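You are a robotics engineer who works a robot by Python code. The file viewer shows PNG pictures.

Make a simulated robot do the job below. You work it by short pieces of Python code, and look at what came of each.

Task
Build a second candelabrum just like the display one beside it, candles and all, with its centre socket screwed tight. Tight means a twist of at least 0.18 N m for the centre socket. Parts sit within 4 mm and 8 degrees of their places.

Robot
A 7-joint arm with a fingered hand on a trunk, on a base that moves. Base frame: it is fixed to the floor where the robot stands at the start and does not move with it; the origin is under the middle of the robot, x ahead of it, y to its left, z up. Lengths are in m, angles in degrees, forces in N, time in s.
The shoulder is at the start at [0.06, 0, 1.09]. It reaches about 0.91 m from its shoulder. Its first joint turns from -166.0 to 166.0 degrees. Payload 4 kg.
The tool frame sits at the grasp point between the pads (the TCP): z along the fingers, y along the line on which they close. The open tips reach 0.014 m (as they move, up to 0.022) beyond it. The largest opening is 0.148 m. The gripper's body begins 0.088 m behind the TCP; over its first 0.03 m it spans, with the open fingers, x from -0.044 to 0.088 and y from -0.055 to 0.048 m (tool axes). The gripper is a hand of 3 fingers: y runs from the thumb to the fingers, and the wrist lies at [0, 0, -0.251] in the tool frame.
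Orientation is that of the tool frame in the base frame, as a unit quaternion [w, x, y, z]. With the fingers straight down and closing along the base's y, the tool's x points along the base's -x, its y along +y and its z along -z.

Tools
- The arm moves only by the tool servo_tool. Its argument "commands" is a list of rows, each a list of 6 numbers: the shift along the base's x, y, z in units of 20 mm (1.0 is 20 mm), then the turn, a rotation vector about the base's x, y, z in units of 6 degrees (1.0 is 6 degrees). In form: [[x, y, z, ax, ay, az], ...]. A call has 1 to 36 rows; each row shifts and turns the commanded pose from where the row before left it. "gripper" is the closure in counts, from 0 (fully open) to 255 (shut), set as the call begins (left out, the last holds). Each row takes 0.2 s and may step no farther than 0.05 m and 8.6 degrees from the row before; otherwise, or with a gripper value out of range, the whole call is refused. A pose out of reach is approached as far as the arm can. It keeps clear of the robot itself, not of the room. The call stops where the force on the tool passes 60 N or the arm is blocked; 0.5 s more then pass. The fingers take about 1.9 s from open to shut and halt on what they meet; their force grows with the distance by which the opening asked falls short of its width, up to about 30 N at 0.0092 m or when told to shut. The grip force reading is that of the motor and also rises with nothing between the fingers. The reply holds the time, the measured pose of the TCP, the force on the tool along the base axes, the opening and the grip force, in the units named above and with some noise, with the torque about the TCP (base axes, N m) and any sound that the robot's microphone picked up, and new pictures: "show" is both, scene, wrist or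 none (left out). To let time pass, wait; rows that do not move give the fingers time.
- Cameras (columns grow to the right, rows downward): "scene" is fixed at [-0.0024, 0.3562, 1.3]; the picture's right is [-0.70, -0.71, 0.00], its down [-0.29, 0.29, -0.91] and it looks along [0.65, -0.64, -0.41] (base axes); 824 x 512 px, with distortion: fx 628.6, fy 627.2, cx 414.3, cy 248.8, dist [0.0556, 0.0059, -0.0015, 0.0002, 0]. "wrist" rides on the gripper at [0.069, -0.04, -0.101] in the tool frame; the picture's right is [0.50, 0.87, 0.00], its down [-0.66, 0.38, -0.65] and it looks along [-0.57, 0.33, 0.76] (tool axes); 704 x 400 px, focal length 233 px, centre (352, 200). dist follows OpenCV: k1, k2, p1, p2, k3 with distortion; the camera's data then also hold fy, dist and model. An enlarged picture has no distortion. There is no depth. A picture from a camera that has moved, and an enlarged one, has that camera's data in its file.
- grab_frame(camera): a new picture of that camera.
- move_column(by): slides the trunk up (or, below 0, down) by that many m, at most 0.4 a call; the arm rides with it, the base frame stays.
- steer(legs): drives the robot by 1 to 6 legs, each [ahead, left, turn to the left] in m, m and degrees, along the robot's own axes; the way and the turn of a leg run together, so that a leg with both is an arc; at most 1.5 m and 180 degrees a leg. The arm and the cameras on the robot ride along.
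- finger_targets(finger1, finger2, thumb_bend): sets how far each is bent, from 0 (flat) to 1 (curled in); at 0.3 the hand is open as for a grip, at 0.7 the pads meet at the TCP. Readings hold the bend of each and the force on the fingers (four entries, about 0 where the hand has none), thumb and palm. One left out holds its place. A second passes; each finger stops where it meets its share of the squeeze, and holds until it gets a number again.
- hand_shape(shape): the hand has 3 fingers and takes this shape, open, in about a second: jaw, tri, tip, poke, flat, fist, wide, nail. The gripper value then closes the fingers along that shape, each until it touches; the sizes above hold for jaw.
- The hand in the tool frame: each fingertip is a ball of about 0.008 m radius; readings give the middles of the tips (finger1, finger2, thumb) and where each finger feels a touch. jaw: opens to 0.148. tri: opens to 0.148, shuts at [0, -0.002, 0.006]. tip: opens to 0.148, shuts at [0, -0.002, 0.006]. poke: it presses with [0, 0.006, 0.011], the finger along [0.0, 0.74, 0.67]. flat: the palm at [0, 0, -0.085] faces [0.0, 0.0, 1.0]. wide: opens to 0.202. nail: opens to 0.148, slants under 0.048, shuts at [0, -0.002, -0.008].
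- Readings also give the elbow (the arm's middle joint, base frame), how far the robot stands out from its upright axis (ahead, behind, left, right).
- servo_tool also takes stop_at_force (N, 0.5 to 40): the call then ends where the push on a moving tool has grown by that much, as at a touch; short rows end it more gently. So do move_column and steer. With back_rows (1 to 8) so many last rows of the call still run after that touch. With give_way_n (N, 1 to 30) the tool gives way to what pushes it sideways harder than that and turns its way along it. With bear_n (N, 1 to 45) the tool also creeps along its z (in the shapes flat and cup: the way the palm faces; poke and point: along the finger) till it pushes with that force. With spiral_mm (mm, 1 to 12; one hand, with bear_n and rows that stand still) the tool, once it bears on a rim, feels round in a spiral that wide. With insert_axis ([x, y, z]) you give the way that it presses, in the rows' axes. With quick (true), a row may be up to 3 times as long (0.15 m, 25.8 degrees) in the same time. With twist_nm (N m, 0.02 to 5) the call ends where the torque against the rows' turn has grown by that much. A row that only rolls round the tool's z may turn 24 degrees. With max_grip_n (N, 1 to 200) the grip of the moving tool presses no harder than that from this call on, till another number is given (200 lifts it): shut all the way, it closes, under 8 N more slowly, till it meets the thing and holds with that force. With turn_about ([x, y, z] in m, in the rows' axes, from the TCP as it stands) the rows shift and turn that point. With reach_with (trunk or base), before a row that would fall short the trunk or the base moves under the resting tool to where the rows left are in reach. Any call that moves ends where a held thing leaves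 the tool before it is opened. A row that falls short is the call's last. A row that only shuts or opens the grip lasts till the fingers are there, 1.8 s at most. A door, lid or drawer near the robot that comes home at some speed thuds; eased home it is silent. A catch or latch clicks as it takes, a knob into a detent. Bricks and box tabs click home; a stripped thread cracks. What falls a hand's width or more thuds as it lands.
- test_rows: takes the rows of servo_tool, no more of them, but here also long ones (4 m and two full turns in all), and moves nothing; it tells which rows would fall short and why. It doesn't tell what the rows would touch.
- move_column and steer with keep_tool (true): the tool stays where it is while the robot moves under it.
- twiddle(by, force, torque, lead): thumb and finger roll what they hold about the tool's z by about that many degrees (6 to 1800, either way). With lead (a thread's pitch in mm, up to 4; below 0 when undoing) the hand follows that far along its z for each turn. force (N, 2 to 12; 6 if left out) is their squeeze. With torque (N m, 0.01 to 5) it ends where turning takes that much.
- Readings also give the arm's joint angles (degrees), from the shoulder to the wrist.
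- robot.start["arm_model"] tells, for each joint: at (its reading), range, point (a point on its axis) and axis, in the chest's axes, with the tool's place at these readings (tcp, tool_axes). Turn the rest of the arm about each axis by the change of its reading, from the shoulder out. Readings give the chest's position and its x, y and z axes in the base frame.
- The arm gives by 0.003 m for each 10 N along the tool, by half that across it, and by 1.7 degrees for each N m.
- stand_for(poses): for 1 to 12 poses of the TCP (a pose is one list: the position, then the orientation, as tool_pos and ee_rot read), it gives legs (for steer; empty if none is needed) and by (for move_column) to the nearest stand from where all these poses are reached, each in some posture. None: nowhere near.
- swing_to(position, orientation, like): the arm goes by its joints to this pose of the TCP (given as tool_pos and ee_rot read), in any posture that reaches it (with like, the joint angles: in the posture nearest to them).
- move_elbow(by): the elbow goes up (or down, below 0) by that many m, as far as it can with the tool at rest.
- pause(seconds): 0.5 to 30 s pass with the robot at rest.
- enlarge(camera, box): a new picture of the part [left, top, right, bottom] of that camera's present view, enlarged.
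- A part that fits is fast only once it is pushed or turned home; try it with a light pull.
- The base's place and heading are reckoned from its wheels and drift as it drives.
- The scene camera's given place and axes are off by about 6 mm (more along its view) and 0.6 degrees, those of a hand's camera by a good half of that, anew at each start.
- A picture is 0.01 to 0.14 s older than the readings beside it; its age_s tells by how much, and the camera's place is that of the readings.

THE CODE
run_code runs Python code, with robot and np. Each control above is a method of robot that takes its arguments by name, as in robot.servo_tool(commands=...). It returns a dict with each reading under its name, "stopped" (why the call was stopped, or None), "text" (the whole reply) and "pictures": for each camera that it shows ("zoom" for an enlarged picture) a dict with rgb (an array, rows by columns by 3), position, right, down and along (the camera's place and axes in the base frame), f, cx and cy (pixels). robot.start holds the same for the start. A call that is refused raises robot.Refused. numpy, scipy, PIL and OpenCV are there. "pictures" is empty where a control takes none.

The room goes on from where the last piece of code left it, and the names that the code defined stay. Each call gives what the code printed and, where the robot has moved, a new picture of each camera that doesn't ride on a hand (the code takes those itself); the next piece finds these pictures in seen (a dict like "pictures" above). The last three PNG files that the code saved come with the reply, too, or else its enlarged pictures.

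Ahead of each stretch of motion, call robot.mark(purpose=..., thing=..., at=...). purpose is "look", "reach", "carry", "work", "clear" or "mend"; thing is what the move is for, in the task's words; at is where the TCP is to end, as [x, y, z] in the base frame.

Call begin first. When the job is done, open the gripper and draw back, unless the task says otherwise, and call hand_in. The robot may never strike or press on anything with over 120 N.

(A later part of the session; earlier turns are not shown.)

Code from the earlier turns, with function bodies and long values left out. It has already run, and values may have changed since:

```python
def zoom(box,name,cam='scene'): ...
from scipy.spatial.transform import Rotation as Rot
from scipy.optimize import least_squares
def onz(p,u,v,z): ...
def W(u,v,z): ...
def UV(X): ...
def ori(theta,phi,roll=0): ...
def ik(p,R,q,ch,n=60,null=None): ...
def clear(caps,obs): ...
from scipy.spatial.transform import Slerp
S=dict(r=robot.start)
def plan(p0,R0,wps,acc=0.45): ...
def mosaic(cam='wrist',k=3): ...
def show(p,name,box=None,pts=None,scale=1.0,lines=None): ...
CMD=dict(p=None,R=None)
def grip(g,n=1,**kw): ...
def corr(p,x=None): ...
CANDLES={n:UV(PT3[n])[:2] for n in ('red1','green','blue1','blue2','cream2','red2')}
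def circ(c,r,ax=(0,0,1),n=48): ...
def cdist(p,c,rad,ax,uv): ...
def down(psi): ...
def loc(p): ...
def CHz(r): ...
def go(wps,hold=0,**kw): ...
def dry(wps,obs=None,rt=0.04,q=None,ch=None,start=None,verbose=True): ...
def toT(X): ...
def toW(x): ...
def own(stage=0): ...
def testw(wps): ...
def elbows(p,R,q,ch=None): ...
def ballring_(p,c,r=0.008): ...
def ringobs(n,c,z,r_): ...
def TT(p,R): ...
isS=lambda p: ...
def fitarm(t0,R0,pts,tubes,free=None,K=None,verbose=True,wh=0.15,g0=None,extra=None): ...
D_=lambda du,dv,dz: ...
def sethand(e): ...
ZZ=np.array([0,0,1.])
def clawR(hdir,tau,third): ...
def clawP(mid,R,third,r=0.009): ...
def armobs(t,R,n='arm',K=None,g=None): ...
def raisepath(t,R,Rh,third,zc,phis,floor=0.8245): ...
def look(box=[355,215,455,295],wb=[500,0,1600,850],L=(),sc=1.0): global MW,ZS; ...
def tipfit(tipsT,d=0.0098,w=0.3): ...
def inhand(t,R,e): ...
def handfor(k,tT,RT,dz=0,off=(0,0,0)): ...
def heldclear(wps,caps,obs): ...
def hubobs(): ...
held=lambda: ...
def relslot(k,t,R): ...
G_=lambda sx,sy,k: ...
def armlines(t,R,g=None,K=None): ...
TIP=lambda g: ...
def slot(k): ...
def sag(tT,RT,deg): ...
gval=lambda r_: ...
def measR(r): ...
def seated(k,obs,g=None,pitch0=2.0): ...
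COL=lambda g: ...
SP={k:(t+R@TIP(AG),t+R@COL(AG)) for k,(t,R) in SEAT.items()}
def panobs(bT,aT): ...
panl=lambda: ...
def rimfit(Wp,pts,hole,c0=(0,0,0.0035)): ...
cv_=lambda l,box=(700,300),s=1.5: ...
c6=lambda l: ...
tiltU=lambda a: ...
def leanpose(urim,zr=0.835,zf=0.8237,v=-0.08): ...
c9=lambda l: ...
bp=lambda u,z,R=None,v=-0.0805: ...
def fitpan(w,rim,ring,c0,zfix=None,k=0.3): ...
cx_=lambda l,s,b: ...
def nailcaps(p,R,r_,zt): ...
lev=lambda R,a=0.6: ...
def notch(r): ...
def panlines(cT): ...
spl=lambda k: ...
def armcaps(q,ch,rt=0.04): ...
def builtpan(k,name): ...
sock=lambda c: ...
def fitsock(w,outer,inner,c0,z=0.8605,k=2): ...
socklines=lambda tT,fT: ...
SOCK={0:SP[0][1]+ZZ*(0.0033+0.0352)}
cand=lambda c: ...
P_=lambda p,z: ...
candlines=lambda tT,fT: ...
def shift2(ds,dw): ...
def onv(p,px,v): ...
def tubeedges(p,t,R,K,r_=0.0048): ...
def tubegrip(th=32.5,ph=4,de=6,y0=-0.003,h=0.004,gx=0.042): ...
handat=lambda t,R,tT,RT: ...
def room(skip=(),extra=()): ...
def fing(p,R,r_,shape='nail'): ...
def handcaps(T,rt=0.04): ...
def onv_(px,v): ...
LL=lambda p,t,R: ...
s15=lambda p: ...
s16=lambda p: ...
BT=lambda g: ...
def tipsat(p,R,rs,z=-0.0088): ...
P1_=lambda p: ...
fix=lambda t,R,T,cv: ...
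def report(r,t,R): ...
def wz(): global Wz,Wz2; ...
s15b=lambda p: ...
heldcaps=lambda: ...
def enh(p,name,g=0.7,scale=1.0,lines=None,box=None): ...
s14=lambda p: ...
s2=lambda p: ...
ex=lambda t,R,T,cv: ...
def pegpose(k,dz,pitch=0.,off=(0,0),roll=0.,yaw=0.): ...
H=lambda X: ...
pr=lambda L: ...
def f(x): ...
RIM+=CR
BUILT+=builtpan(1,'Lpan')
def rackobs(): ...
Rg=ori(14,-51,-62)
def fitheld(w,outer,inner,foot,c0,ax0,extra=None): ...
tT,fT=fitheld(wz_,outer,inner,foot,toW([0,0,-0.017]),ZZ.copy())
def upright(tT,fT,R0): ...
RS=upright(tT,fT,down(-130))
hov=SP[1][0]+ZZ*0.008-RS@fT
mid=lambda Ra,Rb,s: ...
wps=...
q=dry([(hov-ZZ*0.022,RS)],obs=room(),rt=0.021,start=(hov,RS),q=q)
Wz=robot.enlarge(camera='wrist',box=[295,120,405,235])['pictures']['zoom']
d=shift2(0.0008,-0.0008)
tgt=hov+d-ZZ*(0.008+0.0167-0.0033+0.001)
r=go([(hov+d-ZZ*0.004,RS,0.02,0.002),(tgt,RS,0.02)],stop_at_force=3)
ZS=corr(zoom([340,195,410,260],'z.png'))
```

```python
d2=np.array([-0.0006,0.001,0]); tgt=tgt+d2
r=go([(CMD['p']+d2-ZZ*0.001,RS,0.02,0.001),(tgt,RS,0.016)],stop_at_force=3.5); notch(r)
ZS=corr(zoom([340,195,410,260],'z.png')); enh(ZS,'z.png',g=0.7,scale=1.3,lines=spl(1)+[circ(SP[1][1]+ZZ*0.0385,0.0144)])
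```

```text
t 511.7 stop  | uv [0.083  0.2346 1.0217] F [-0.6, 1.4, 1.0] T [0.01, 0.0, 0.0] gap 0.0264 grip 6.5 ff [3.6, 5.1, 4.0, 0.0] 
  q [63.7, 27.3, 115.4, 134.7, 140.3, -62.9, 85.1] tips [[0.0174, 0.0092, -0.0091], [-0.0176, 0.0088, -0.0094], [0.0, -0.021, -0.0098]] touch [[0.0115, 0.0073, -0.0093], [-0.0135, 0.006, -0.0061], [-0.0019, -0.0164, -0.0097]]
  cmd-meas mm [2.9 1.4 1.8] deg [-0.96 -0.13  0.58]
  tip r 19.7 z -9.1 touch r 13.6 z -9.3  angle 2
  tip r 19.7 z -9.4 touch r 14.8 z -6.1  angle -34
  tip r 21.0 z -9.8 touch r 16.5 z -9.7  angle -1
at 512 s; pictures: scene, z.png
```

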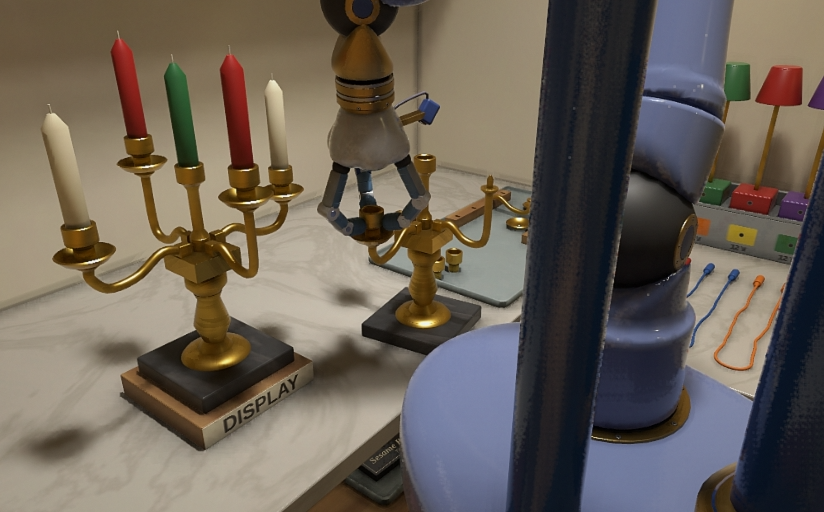

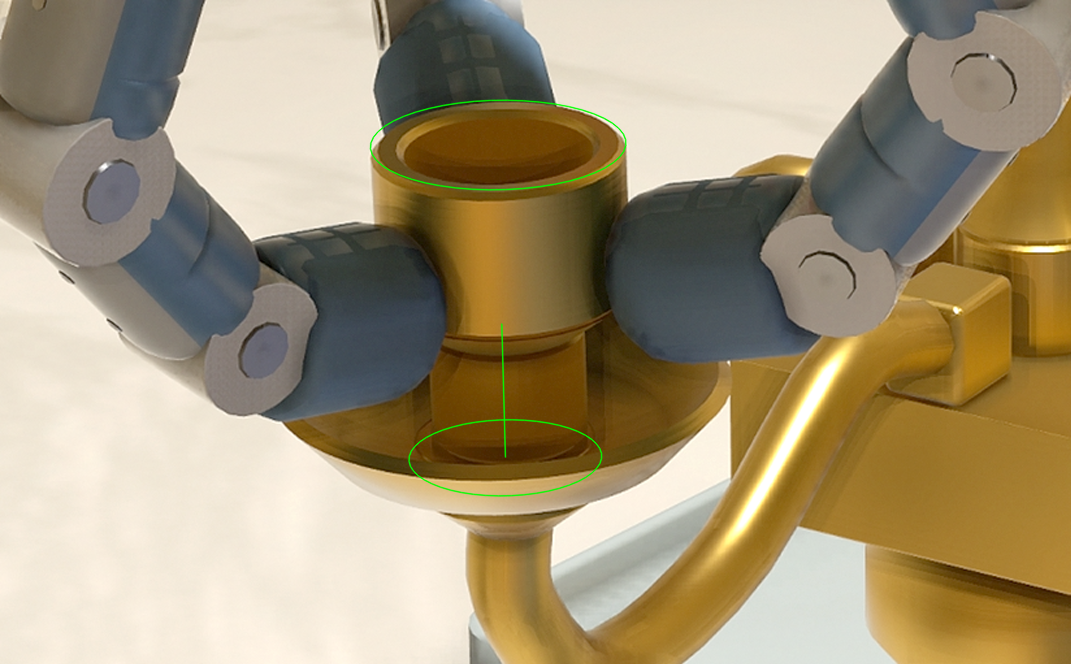

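```python
robot.mark(purpose='clear',thing='left candle socket',at=[float(x) for x in CMD['p']+ZZ*0.05])
r=grip(gval(0.028))
ZS=corr(zoom([340,195,410,260],'z.png')); enh(ZS,'z.png',g=0.7,scale=1.3,lines=spl(1)+[circ(SP[1][1]+ZZ*0.0385,0.0144)])
Wz=robot.enlarge(camera='wrist',box=[295,140,405,235])['pictures']['zoom']; enh(loc(Wz),'m.png',g=0.65,scale=1.6)
```

```text
t 513.1 stop  | uv [0.0831 0.2344 1.0215] F [0.07, 0.1, 0.42] T [0.02, 0.0, 0.01] gap 0.0389 grip 0.0 ff [0.0, 0.0, 0.0, 0.1] 
  q [63.7, 27.3, 115.4, 134.7, 140.3, -62.8, 85.1] tips [[0.0251, 0.0139, -0.008], [-0.0245, 0.0135, -0.008], [-0.0001, -0.0291, -0.0073]] touch None
at 513 s; pictures: scene, z.png, m.png
```

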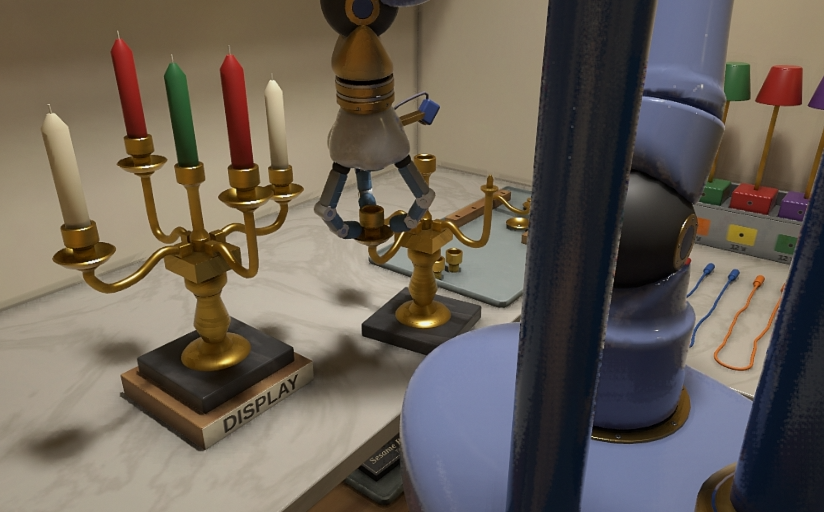

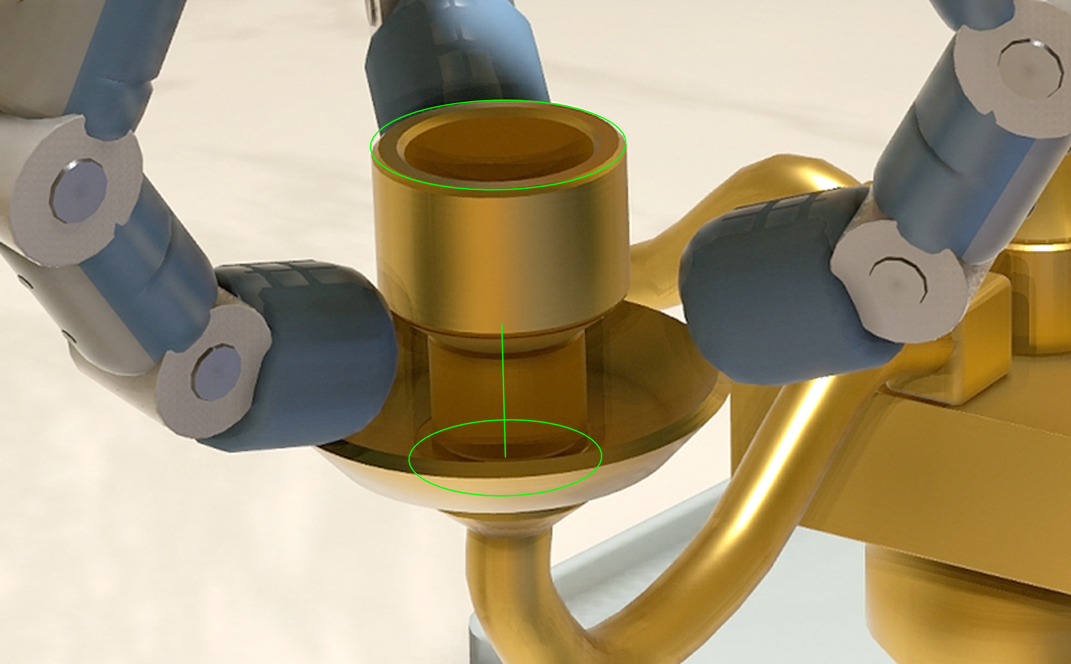

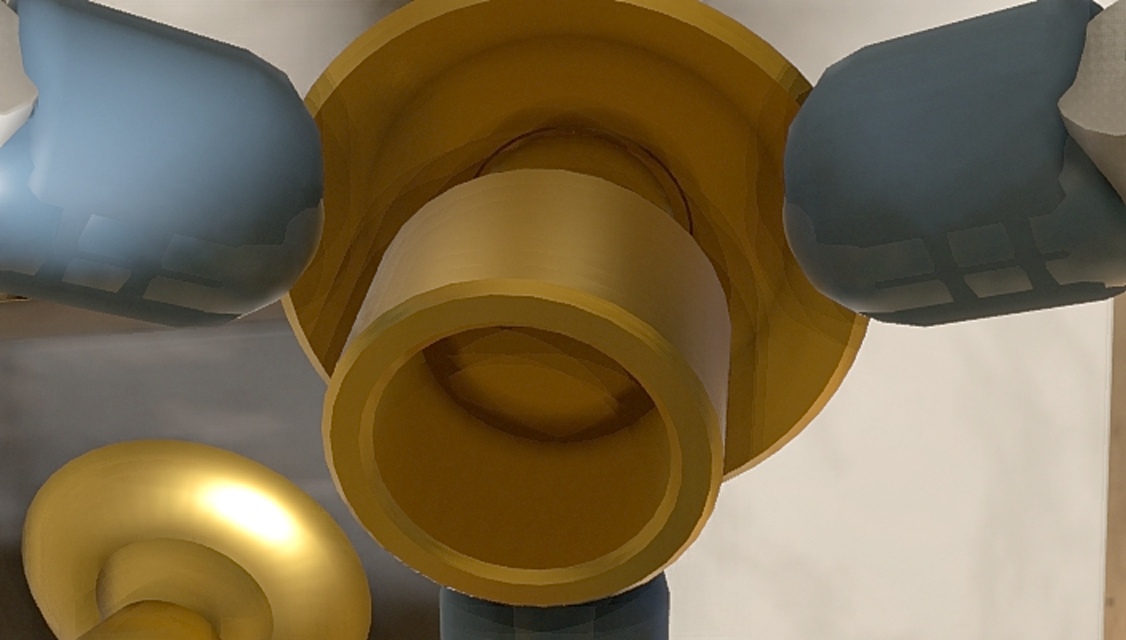

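```python
wz_=loc(Wz)
outer=s16([(322,425),(340,365),(390,313),(455,286),(520,280),(590,293),(655,335),(705,395),(724,455),(712,515),(670,568),(600,600),(550,606),(470,592),(395,553),(343,495)])
oS=np.array([(372,152),(390,127),(440,108),(500,103),(560,108),(610,127),(627,150),(605,180),(560,195),(500,200),(440,195),(392,178)])/1.3
f=lambda x:np.r_[cdist(wz_,x[:3]+x[3:]-ZZ*0.0006,0.0144,ZZ,outer),cdist(ZS,x[:3]-ZZ*0.0006,0.0144,ZZ,oS),x[3:]*0.8]*1000
rr=least_squares(f,np.r_[SP[1][1]+ZZ*0.038,0,0,0],x_scale=0.001); print(UV(rr.x[:3]),rr.x[3:]*1000,rr.fun.round(1)); SOCK[1]=rr.x[:3].copy()
BUILT+=[('Lsock',SOCK[1]-ZZ*0.03,SOCK[1]-ZZ*0.012,0.0145)]+[('Lsock',a,b_,0.001) for a,b_ in zip(circ(SOCK[1],0.0135,ZZ,8)[:-1],circ(SOCK[1],0.0135,ZZ,8)[1:])]
cur=CMD['p'].copy(); Rc=CMD['R'].copy()
cc=W(0.068,-0.359,0.915)
def armclear(wps,start,obs,q=None):
    qq=np.array(S['r']['joint angles']) if q is None else q; wc=(9,)
    for p_,R_ in plan(*start,wps):
        qq,e=ik(p_,R_,qq,CHz(S['r'])); wc=min(wc,clear(armcaps(qq,CHz(S['r']))[:3],obs))
    print('  arm links',wc); return qq
for th in (0,3,5):
    Rg=ori(th,-66,-26)
    wps=[(cur+ZZ*0.045,Rc,0.1),(W(0.08,0.18,1.13),Rc,0.22),(W(0.075,-0.10,1.115),mid(Rc,Rg,0.7),0.25),(cc+ZZ*0.11+W(0,0.03,0)-W(0,0,0),Rg,0.25),(cc+ZZ*0.052,Rg,0.15)]
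    q=dry(wps,obs=room(skip=('Lsock','Lpan')),rt=0.028); armclear(wps,(cur,Rc),room())
    q=dry([(cc,Rg)],obs=[(n,a+W(0.003,-0.002,0)-W(0,0,0),b_+W(0.003,-0.002,0)-W(0,0,0),r_) for n,a,b_,r_ in room(skip=('cream2',))],rt=0.025,start=wps[-1][:2],q=q)
```

```text
[0.0856 0.2364 1.0424] [0.4069 0.2611 0.2397] [ 0.2  0.  -0.1 -0.1  0.   0.1 -0.2 -0.2  0.   0.   0.1  0.1  0.  -0.1 -0.1  0.  -0.1  0.3  0.5  0.4  0.4  0.1  0.1  0.5  0.6  0.4  0.3  0.   0.3  0.2  0.2]
rows 19 ikerr 0.0006 clear 0.0196 ('f2', 'cream2') q_end [  43.   79.   89.   13.   93. -101.  -57.] elbow [-0.067 -0.068  1.155] margin [87. 39. 19. 11. 21. 10. 87.] maxstep 14.0
 test: every row is in reach
  arm links (np.float64(0.0782), 'wrist', 'Dcandle')
rows 3 ikerr 0.0000 clear 0.0093 ('f2m', 'blue2') q_end [ 51.  83.  90.  29.  94. -96. -48.] elbow [-0.11  -0.089  1.131] margin [113.  35.  57.  19.  70.  16. 120.] maxstep 7.0
rows 19 ikerr 0.0000 clear 0.0185 ('f2', 'cream2') q_end [ 54.  79.  91.  35.  94. -97. -45.] elbow [-0.127 -0.089  1.157] margin [86. 39. 19. 15. 21. 12. 87.] maxstep 12.0
 test: every row is in reach
  arm links (np.float64(0.0782), 'wrist', 'Dcandle')
rows 3 ikerr 0.0000 clear 0.009 ('f2m', 'blue2') q_end [ 57.  83.  90.  41.  93. -93. -42.] elbow [-0.143 -0.097  1.132] margin [107.  35.  56.  35.  70.  19. 128.] maxstep 3.0
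rows 19 ikerr 0.0000 clear 0.0179 ('f2', 'cream2') q_end [ 57.  79.  92.  41.  94. -95. -42.] elbow [-0.146 -0.093  1.158] margin [86. 39. 19. 15. 21. 13. 87.] maxstep 12.0
 test: every row is in reach
  arm links (np.float64(0.0782), 'wrist', 'Dcandle')
rows 3 ikerr 0.0000 clear 0.009 ('f2m', 'blue2') q_end [ 59.  83.  91.  47.  93. -91. -39.] elbow [-0.159 -0.1    1.132] margin [105.  35.  55.  41.  70.  21. 131.] maxstep 3.0
at 513 s; pictures: scene
```

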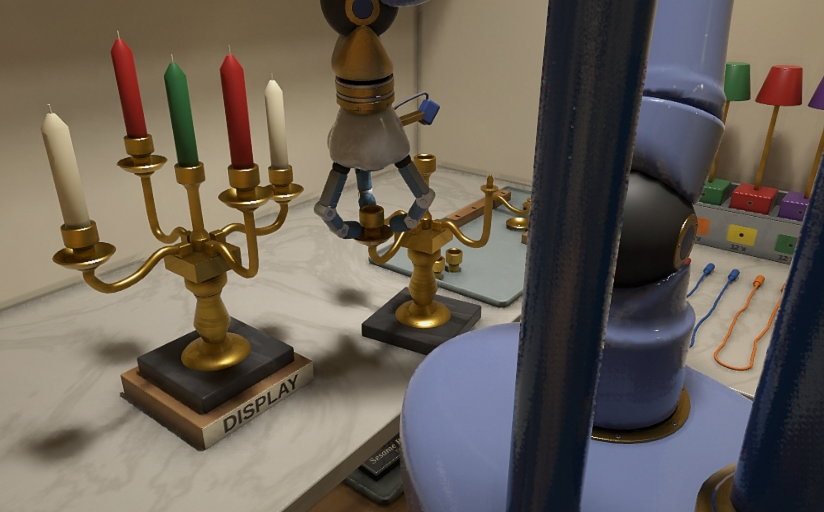

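```python
Rg=ori(3,-66,-26)
w1=[(cur+ZZ*0.045,Rc,0.1),(W(0.08,0.18,1.13),Rc,0.22),(W(0.075,-0.10,1.115),mid(Rc,Rg,0.7),0.25),(cc+ZZ*0.11+W(0,0.03,0)-W(0,0,0),Rg,0.25),(cc+ZZ*0.052,Rg,0.15)]
robot.mark(purpose='reach',thing='cream candle for the left socket',at=[float(x) for x in cc])
r=go(w1)
MW=mosaic(); w=loc(MW)
show(w,'m.png',box=[300,0,1800,1100],scale=0.9,lines=sum([cand(W(c[0]+0.003,c[1]-0.002,0)) for c in CANDLES.values()],[]))
```

```text
t 517.5 stop  | uv [ 0.0652 -0.3587  0.9653] F [-0.1, -0.4, -0.6] T [-0.03, -0.02, 0.02] gap 0.0389 grip 0.1 ff [0.0, 0.1, 0.1, 0.0] 
  q [56.3, 77.1, 86.5, 39.4, 99.7, -94.0, -44.1] tips [[0.0251, 0.0139, -0.008], [-0.0245, 0.0135, -0.008], [0.0, -0.0285, -0.0072]] touch None
  cmd-meas mm [ 2.4 -0.1  2.4] deg [-0.77 -0.71  0.52]
at 517 s; pictures: scene, m.png
```

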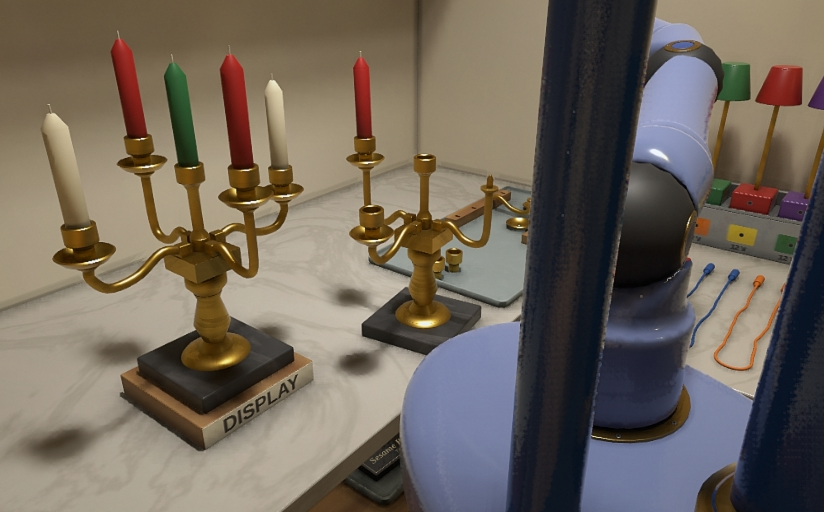

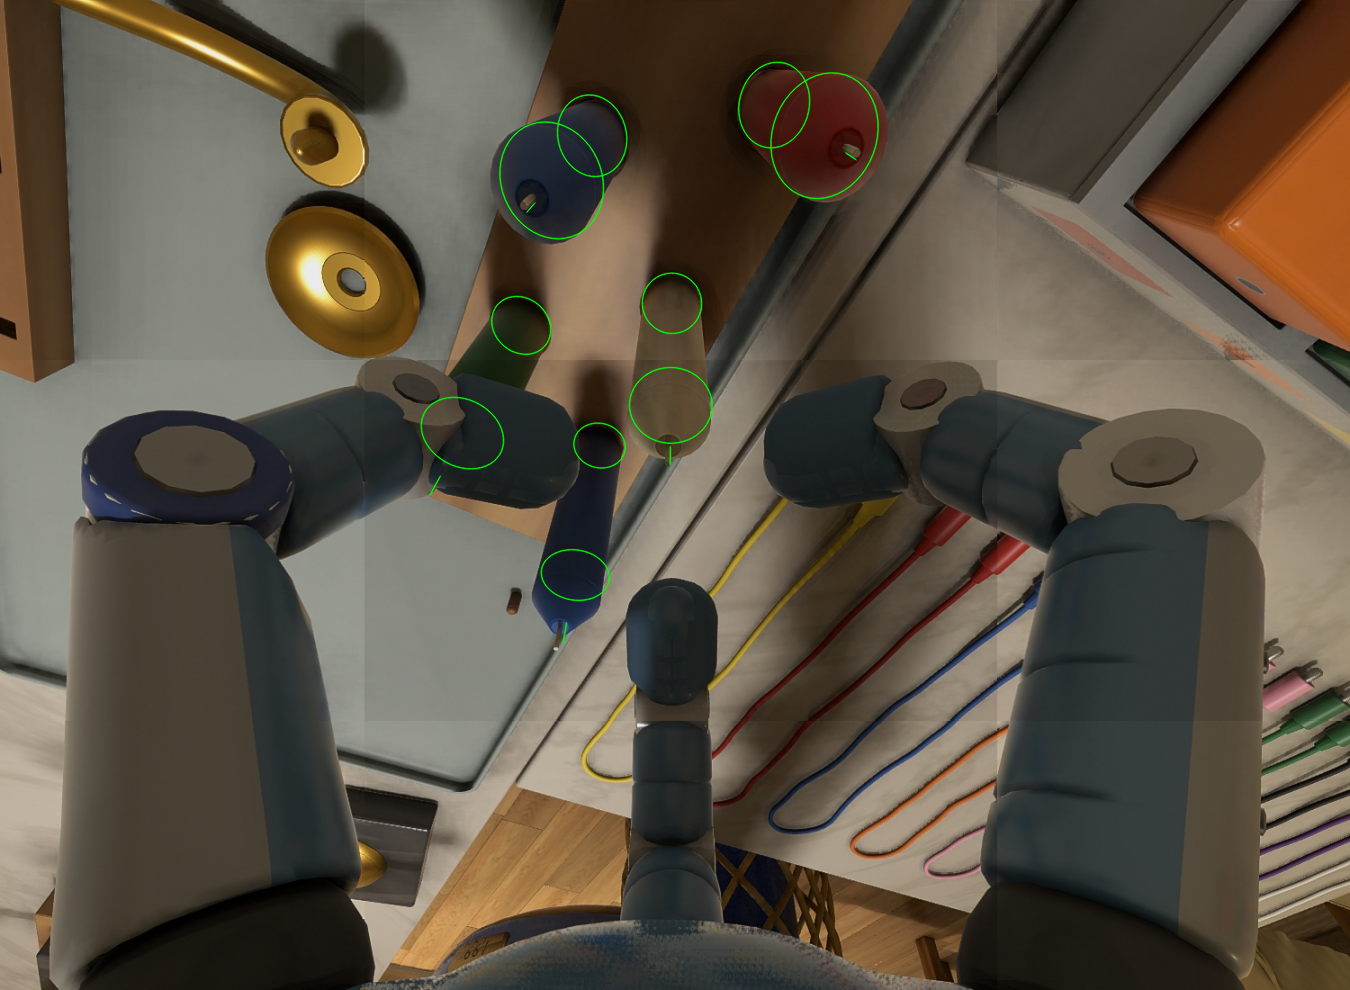

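```python
B_=[300,0]
top=onz(w,*cx_((668,446),0.9,B_),0.945); print(UV(top))
print('rack edge',[UV(onz(w,*cx_(p_,0.9,B_),0.8435))[:2].round(4).tolist() for p_ in [(562,10),(500,200),(448,360)]])
p3=fitpan(w,cx_([(266,262),(280,222),(320,205),(370,218),(405,255),(420,305),(408,342),(375,357),(325,345),(283,308)],0.9,B_),cx_([(322,275),(332,256),(350,253),(372,268),(380,290),(368,309),(348,308),(329,294)],0.9,B_),W(0.176,-0.308,0.835),zfix=0.835)
MWc2=w
g=np.r_[top[:2],0.915]+np.r_[Rg[:2,2]*0.0088,0]
r=go([(g,Rg,0.07)],gripper=gval(0.025))
r=grip(255,n=1,max_grip_n=10); r=grip(255,n=2); notch(r)
Wz=robot.enlarge(camera='wrist',box=[270,90,435,290])['pictures']['zoom']; enh(loc(Wz),'m.png',g=0.65,scale=2,lines=cand(top))
```

```text
[ 0.0684 -0.3585  0.945 ]
rack edge [[0.1316, -0.4151], [0.1321, -0.3616], [0.1325, -0.3006]]
pan edge centre [ 0.1736 -0.3063  0.8356] [ 0.1 -0.3  0.1  1.1  0.2 -0.3  0.3  0.1 -0.2  0.1  0.  -0.6 -0.1 -0.2 -0.5 -0.1  0.1  0.3  0.2]
t 518.9 stop  | uv [ 0.0656 -0.3603  0.9127] F [-0.7, -0.3, 0.4] T [0.02, 0.01, 0.03] gap 0.033 grip 0.0 ff [0.1, 0.1, 0.1, 0.0] 
  q [58.0, 81.7, 86.6, 43.4, 96.8, -90.0, -42.0] tips [[0.0217, 0.0128, -0.0079], [-0.0218, 0.0133, -0.0081], [0.0003, -0.0256, -0.0078]] touch None
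  cmd-meas mm [2.4 2.  2.2] deg [-0.74 -0.68  0.51]
t 520.2 stop  | uv [ 0.0656 -0.3603  0.9124] F [-0.01, 0.04, 0.07] T [0.0, 0.01, -0.02] gap 0.0174 grip 7.3 ff [5.9, 6.3, 5.5, 0.1] 
  q [58.0, 81.7, 86.6, 43.4, 96.8, -90.0, -42.0] tips [[0.0128, 0.0064, -0.0079], [-0.0141, 0.008, -0.0095], [-0.0005, -0.017, -0.0086]] touch [[0.008, 0.0048, -0.0089], [-0.0103, 0.005, -0.0068], [-0.0014, -0.0108, -0.0094]]
t 521.1 stop  | uv [ 0.0656 -0.3603  0.9125] F [-0.4, 0.13, -0.34] T [0.0, 0.03, -0.03] gap 0.0176 grip 8.7 ff [5.4, 6.7, 5.5, 0.0] 
  q [58.0, 81.7, 86.6, 43.4, 96.8, -90.0, -42.0] tips [[0.0131, 0.0071, -0.0086], [-0.0141, 0.008, -0.0095], [-0.0005, -0.017, -0.0086]] touch [[0.0077, 0.0045, -0.0095], [-0.0103, 0.0045, -0.0063], [-0.0013, -0.0105, -0.0093]]
  tip r 14.9 z -8.6 touch r 8.9 z -9.5  angle 9
  tip r 16.2 z -9.5 touch r 11.2 z -6.3  angle -33
  tip r 17.0 z -8.6 touch r 10.6 z -9.3  angle 6
at 521 s; pictures: scene, m.png
```

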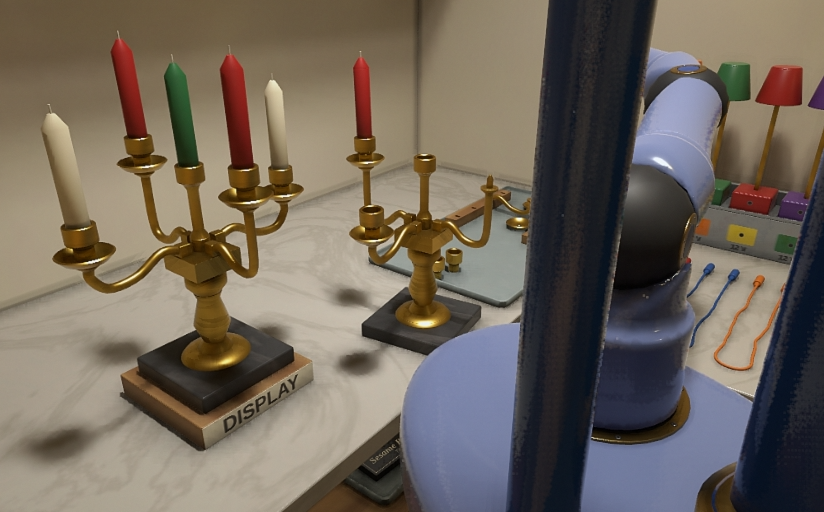

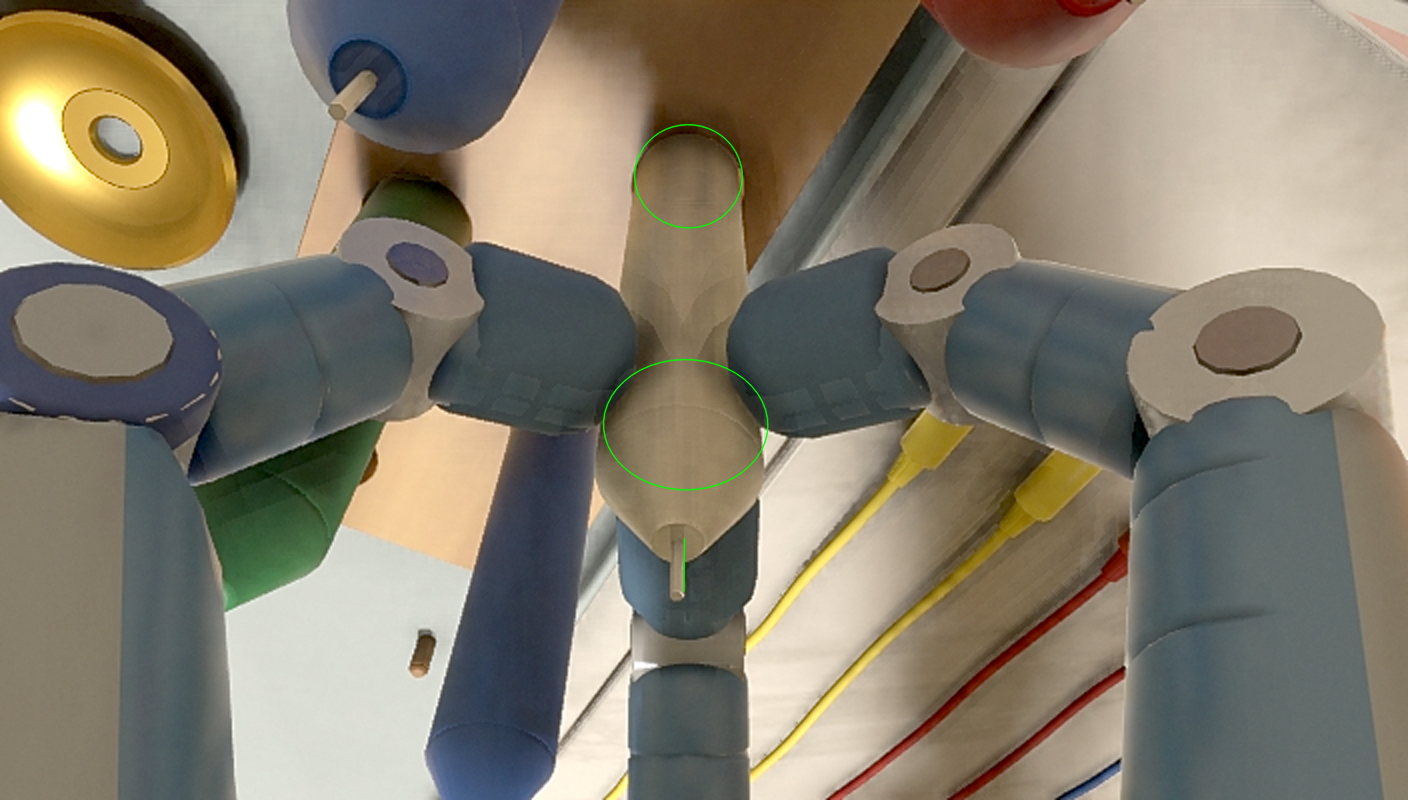

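```python
tT=toT(np.r_[top[:2],0.945]); fT=toT(np.r_[top[:2],0.8238]); print(tT,fT)
CANDLES.pop('cream2',None)
DUV=lambda du,dv,dz=0:W(du,dv,dz)-W(0,0,0)
RS=upright(tT,fT,down(-155)); hov=SOCK[1]+ZZ*0.010-RS@fT
wps=[(g+ZZ*0.055,Rg,0.1,0.012),(g+DUV(-0.035,0.04,0.12),Rg,0.2),(W(0.05,-0.10,1.17),mid(Rg,RS,0.5),0.26),(W(0.075,0.17,1.195),RS,0.26),(hov+ZZ*0.025,RS,0.15,0.015),(hov,RS,0.06)]
q=dry(wps,obs=room(),rt=0.017); armclear(wps,(CMD['p'],CMD['R']),room())
heldclear(wps,[('cand',tT,fT-np.array([0,0,0.01]),0.0102)],room(skip=('Lsock',)))
q=dry([(hov-ZZ*0.03,RS)],obs=room(),rt=0.025,start=(hov,RS),q=q)
```

```text
[ 0.001  -0.0005 -0.03  ] [-0.0047  0.0023  0.0911]
rows 21 ikerr 0.0000 clear 0.0095 ('thm', 'blue1') q_end [ 77.  22. 125. 113. 161. -84.  90.] elbow [-0.207  0.123  1.411] margin [82. 38. 20. 34.  3. 10. 82.] maxstep 14.0
 test: every row is in reach
  arm links (np.float64(0.0928), 'wrist', 'green')
 held clear (np.float64(0.016), 'cand', 'blue2')
rows 3 ikerr 0.0000 clear 0.0676 ('f2p', 'Dcandle') q_end [ 77.  21. 123. 117. 160. -78.  89.] elbow [-0.205  0.125  1.412] margin [87. 96. 22. 30.  3. 33. 82.] maxstep 3.0
at 521 s; pictures: scene
```

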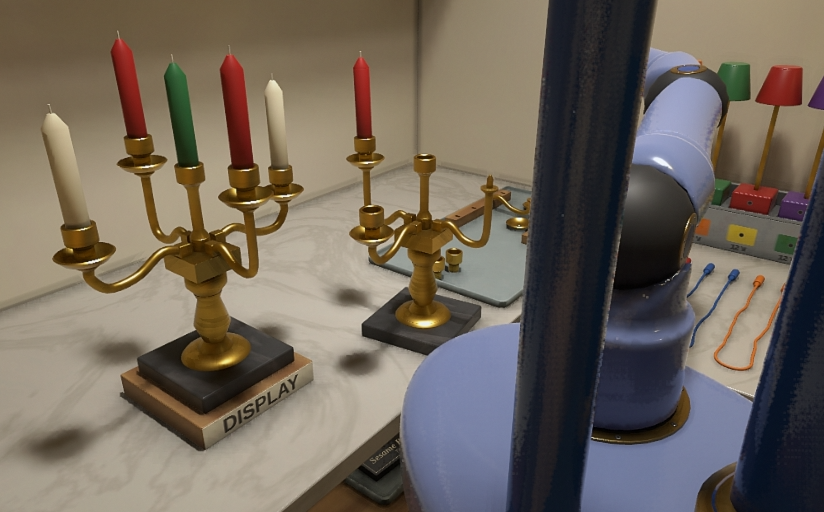

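```python
robot.mark(purpose='carry',thing='cream candle into the left socket',at=[float(x) for x in hov-ZZ*0.029])
r=go(wps); notch(r)
MW=mosaic()
Wz=robot.enlarge(camera='wrist',box=[305,85,400,165])['pictures']['zoom']; enh(loc(Wz),'m.png',g=0.65,scale=1.6,lines=candlines(tT,fT)+sock(SOCK[1]))
ZS=corr(zoom([325,95,425,225],'z.png')); enh(ZS,'z.png',g=0.7,scale=2,lines=candlines(tT,fT)+sock(SOCK[1]))
```

```text
Traceback (most recent call last):
  File "code304", line 2, in <module>
    r=go(wps); notch(r)
  File "code66", line 20, in go
    r=robot.servo_tool(commands=rows[:36],**kw); rows=rows[36:]
Refused: row 7 steps farther than a row can; nothing moved
at 521 s; pictures: scene
```

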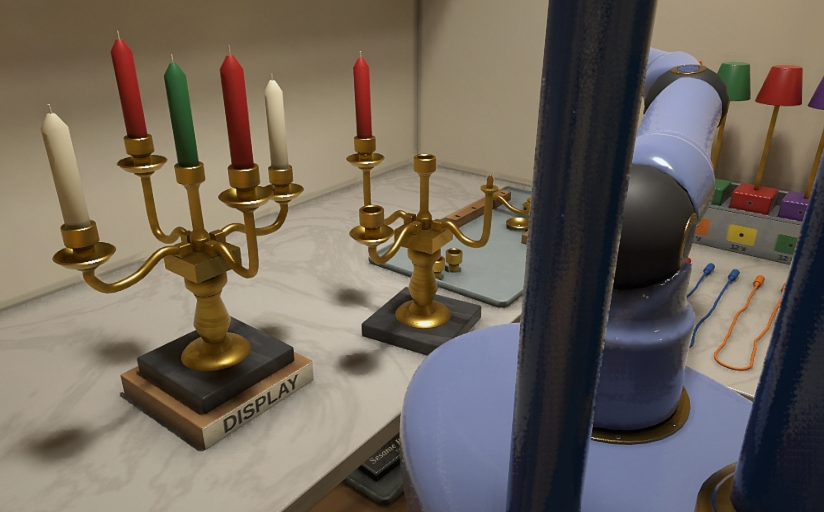

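```python
wps=[(w_[0],w_[1],min(w_[2],0.235))+tuple(w_[3:]) for w_ in wps]
r=go(wps); notch(r)
MW=mosaic()
Wz=robot.enlarge(camera='wrist',box=[305,85,400,165])['pictures']['zoom']; enh(loc(Wz),'m.png',g=0.65,scale=1.6,lines=candlines(tT,fT)+sock(SOCK[1]))
ZS=corr(zoom([325,95,425,225],'z.png')); enh(ZS,'z.png',g=0.7,scale=2,lines=candlines(tT,fT)+sock(SOCK[1]))
```

```text
t 525.9 stop  | uv [0.0804 0.2359 1.1412] F [-0.1, -0.1, -0.5] T [0.0, -0.02, -0.03] gap 0.018 grip 9.8 ff [6.5, 7.8, 7.0, 0.0] 
  q [64.4, 31.3, 121.7, 113.8, 152.5, -88.1, 100.0] tips [[0.0131, 0.0071, -0.0086], [-0.0146, 0.0066, -0.0086], [-0.0005, -0.017, -0.0086]] touch [[0.0075, 0.0041, -0.0097], [-0.0102, 0.0052, -0.0078], [-0.0003, -0.0106, -0.0089]]
  cmd-meas mm [4.6 1.1 2.9] deg [-0.79  0.24  0.48]
  tip r 14.9 z -8.6 touch r 8.5 z -9.7  angle 10
  tip r 16.0 z -8.6 touch r 11.4 z -7.8  angle -10
  tip r 17.0 z -8.6 touch r 10.6 z -8.9  angle 3
at 526 s; pictures: scene, m.png, z.png
```

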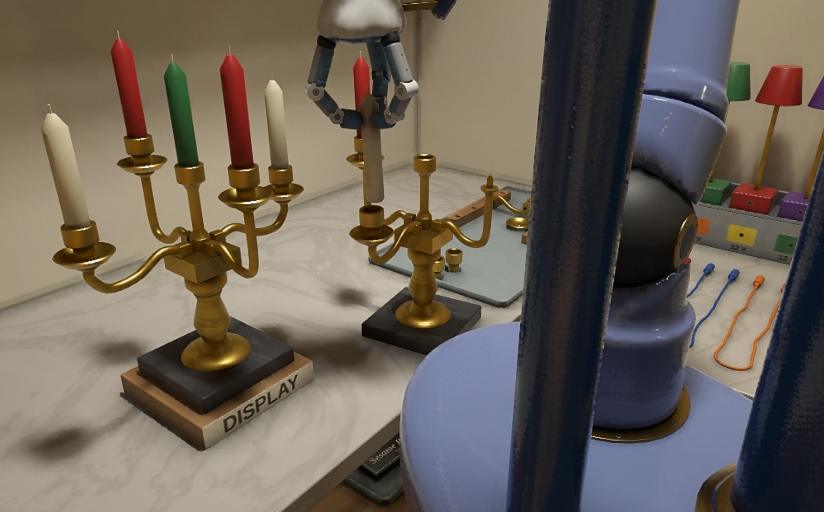

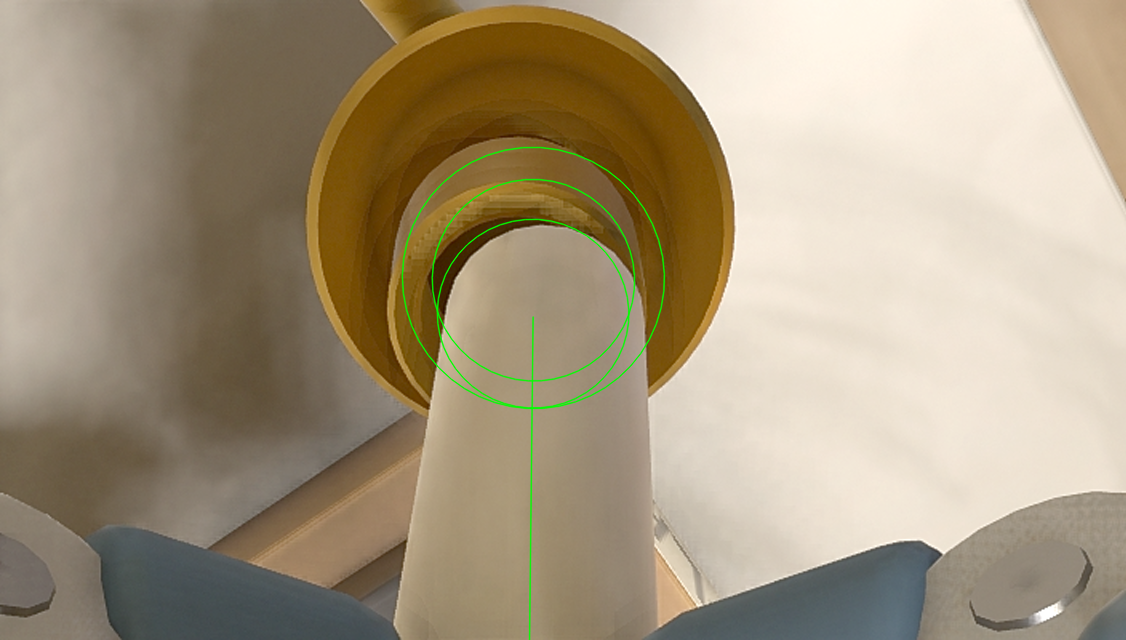

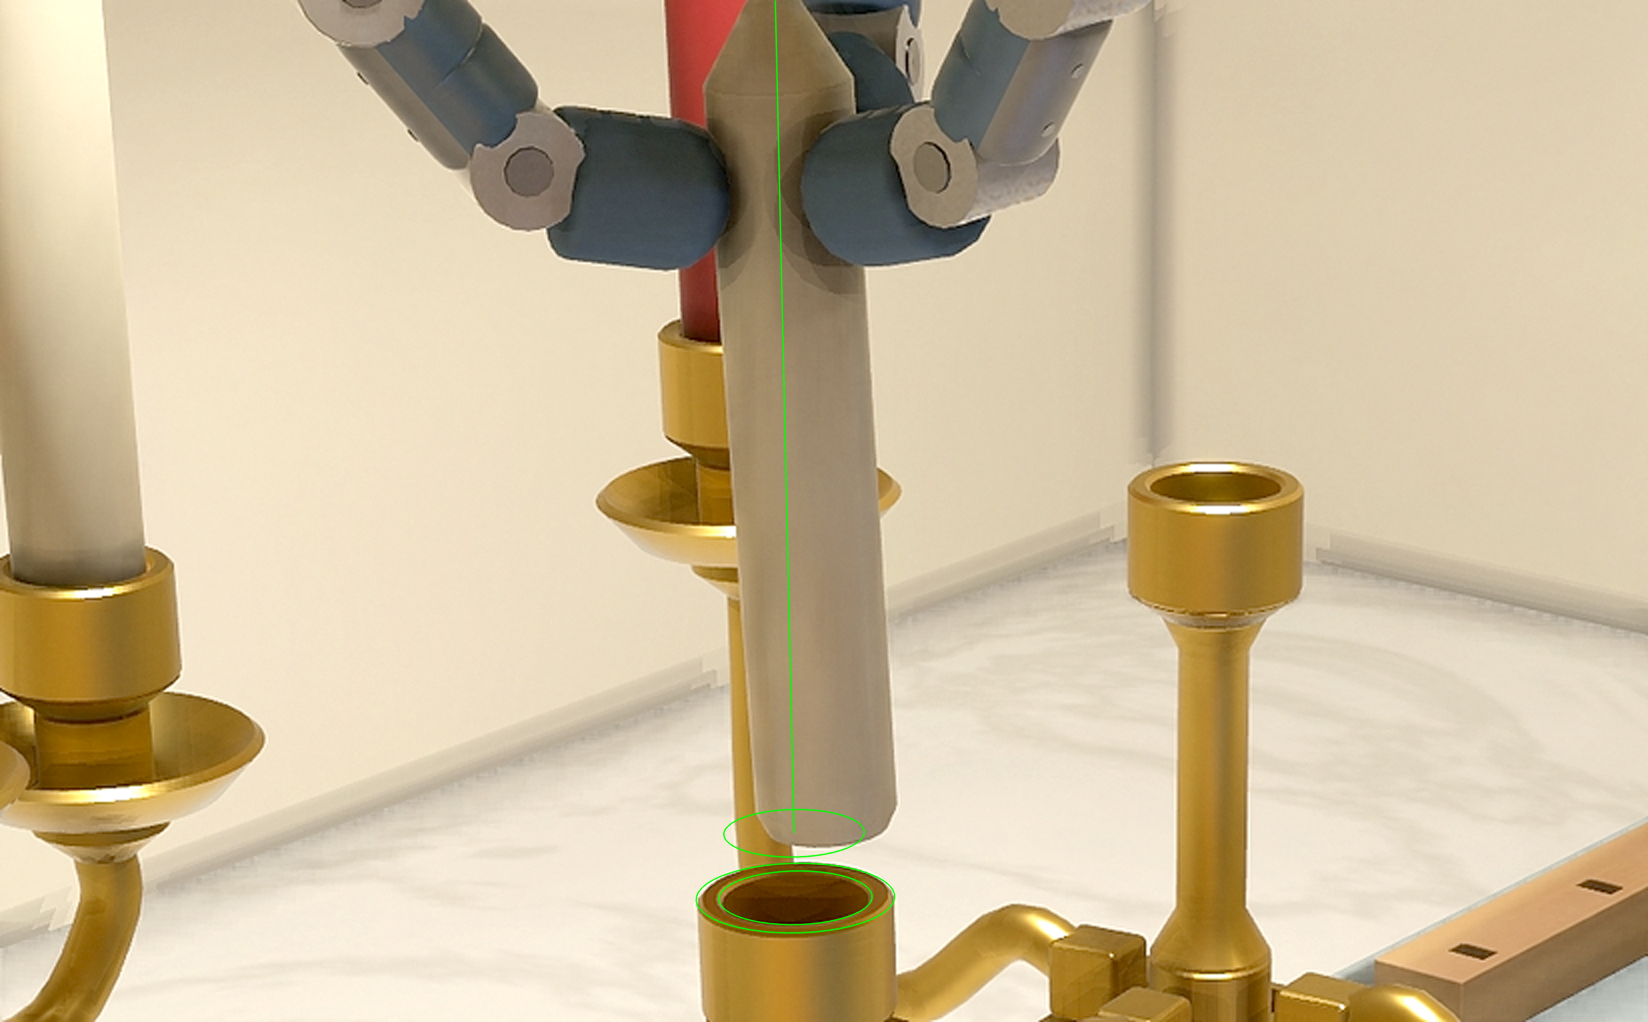

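```python
dfoot=shift2(0.0046-0.0005,0.0011)       # foot against the top
dall=shift2(0.0044,0.0026)               # foot against the cup
foot=toW(fT)+dfoot; fT=toT(foot); err=dall-dfoot; print(err*1000)
RS2=upright(tT,fT,CMD['R']); hov2=SOCK[1]+ZZ*0.004-err-RS2@fT
print((hov2-CMD['p'])*1000,np.degrees(Rot.from_matrix(RS2@CMD['R'].T).as_rotvec()))
r=go([(hov2,RS2,0.03)])
Wz=robot.enlarge(camera='wrist',box=[305,85,400,165])['pictures']['zoom']; enh(loc(Wz),'m.png',g=0.65,scale=1.4)
ZS=corr(zoom([335,165,415,235],'z.png')); enh(ZS,'z.png',g=0.7,scale=1.4,lines=candlines(tT,fT)+sock(SOCK[1]))
```

```text
shift mm [-2.7 -3. ] cond 1.4
shift mm [-4.  -2.2] cond 1.4
[-1.2562  0.8074  0.    ]
[ 1.9323 -0.0638 -5.9302] [ 1.4202 -1.2911  0.    ]
t 526.8 stop  | uv [0.0847 0.2352 1.1365] F [0.7, -0.3, 0.0] T [0.02, -0.02, -0.02] gap 0.0177 grip 10.1 ff [5.8, 8.1, 7.6, 0.1] 
  q [64.9, 32.3, 121.7, 115.0, 151.7, -86.1, 100.2] tips [[0.0131, 0.0071, -0.0086], [-0.0146, 0.0066, -0.0086], [-0.0005, -0.017, -0.0086]] touch [[0.0075, 0.0043, -0.0087], [-0.0102, 0.0056, -0.008], [-0.0003, -0.0125, -0.0092]]
  cmd-meas mm [2.7 1.2 2.7] deg [-0.92  0.41  0.46]
at 527 s; pictures: scene, m.png, z.png
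```

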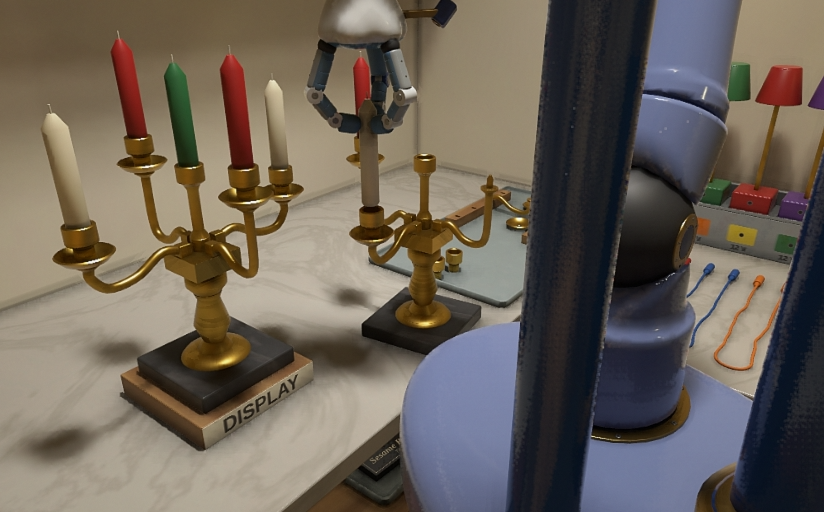

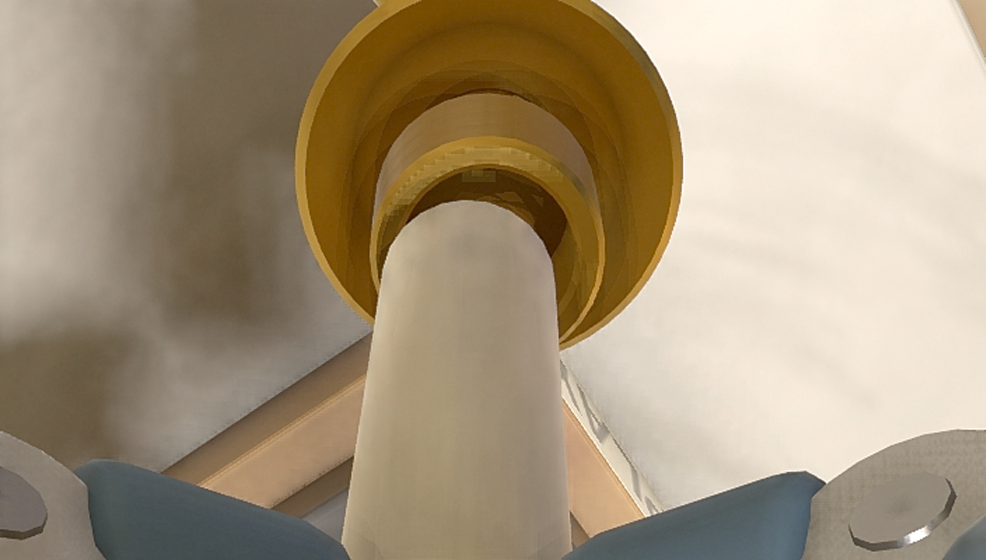

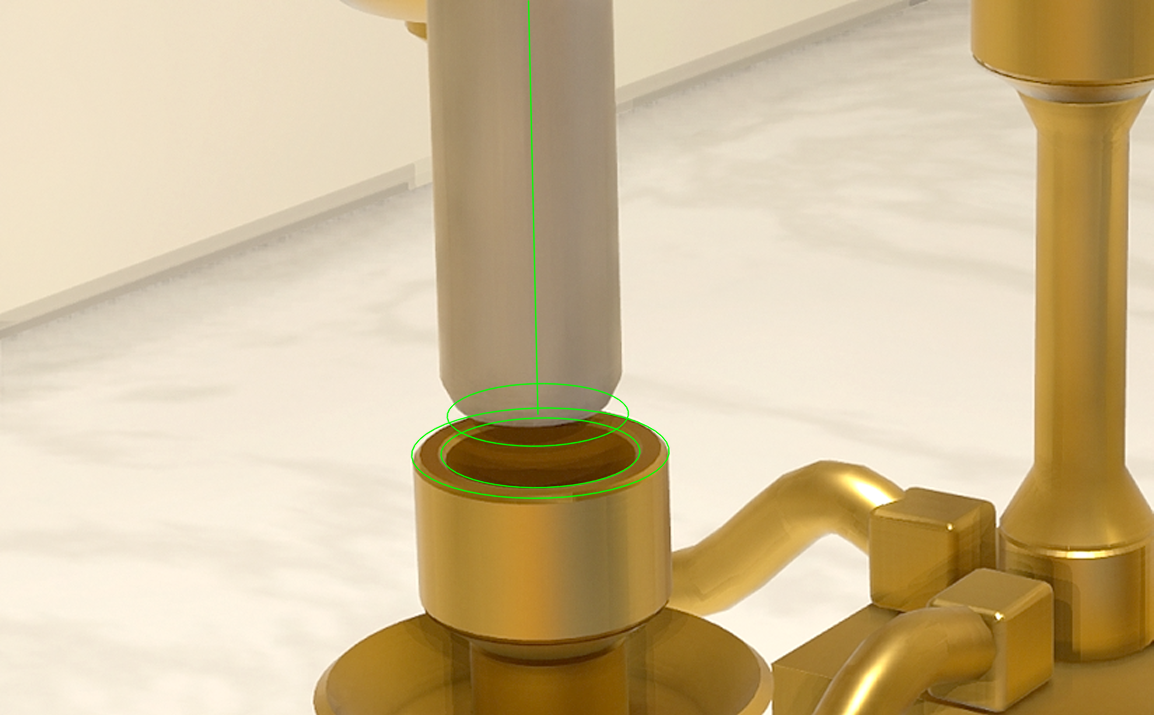

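```python
d=shift2(0.001,0.0022)
r=go([(hov2+d-ZZ*0.003,RS2,0.02,0.002),(hov2+d-ZZ*0.0255,RS2,0.022)],stop_at_force=3); notch(r)
ZS=corr(zoom([335,175,415,245],'z.png')); enh(ZS,'z.png',g=0.7,scale=1.2,lines=candlines(tT,fT)+sock(SOCK[1]))
print(UV(toW(fT)),(toW(fT)[2]-SOCK[1][2])*1000)
```

```text
shift mm [-2.1  0.7] cond 1.4
t 529.0 stop stopped in row 7: the force on the tool changed by as much as was asked; the commanded pos | uv [0.0816 0.2367 1.1121] F [0.5, -0.3, -0.2] T [-0.02, 0.03, 0.01] gap 0.0178 grip 10.3 ff [6.2, 8.8, 7.8, 0.1] 
  q [64.7, 32.7, 120.3, 118.9, 150.8, -82.2, 101.2] tips [[0.0131, 0.0071, -0.0086], [-0.0146, 0.0066, -0.0086], [-0.0005, -0.017, -0.0086]] touch [[0.007, 0.0037, -0.0089], [-0.0104, 0.0042, -0.0066], [-0.0007, -0.0119, -0.0086]]
  stopped at [0.0853 0.2367 1.1137] short of the end by mm [ 0.   0.  -1.5]
  tip r 14.9 z -8.6 touch r 7.9 z -8.9  angle 2
  tip r 16.0 z -8.6 touch r 11.2 z -6.6  angle -23
  tip r 17.0 z -8.6 touch r 11.9 z -8.6  angle 0
[0.0848 0.2364 1.0224] -19.961186323750326
at 529 s; pictures: scene, z.png
```

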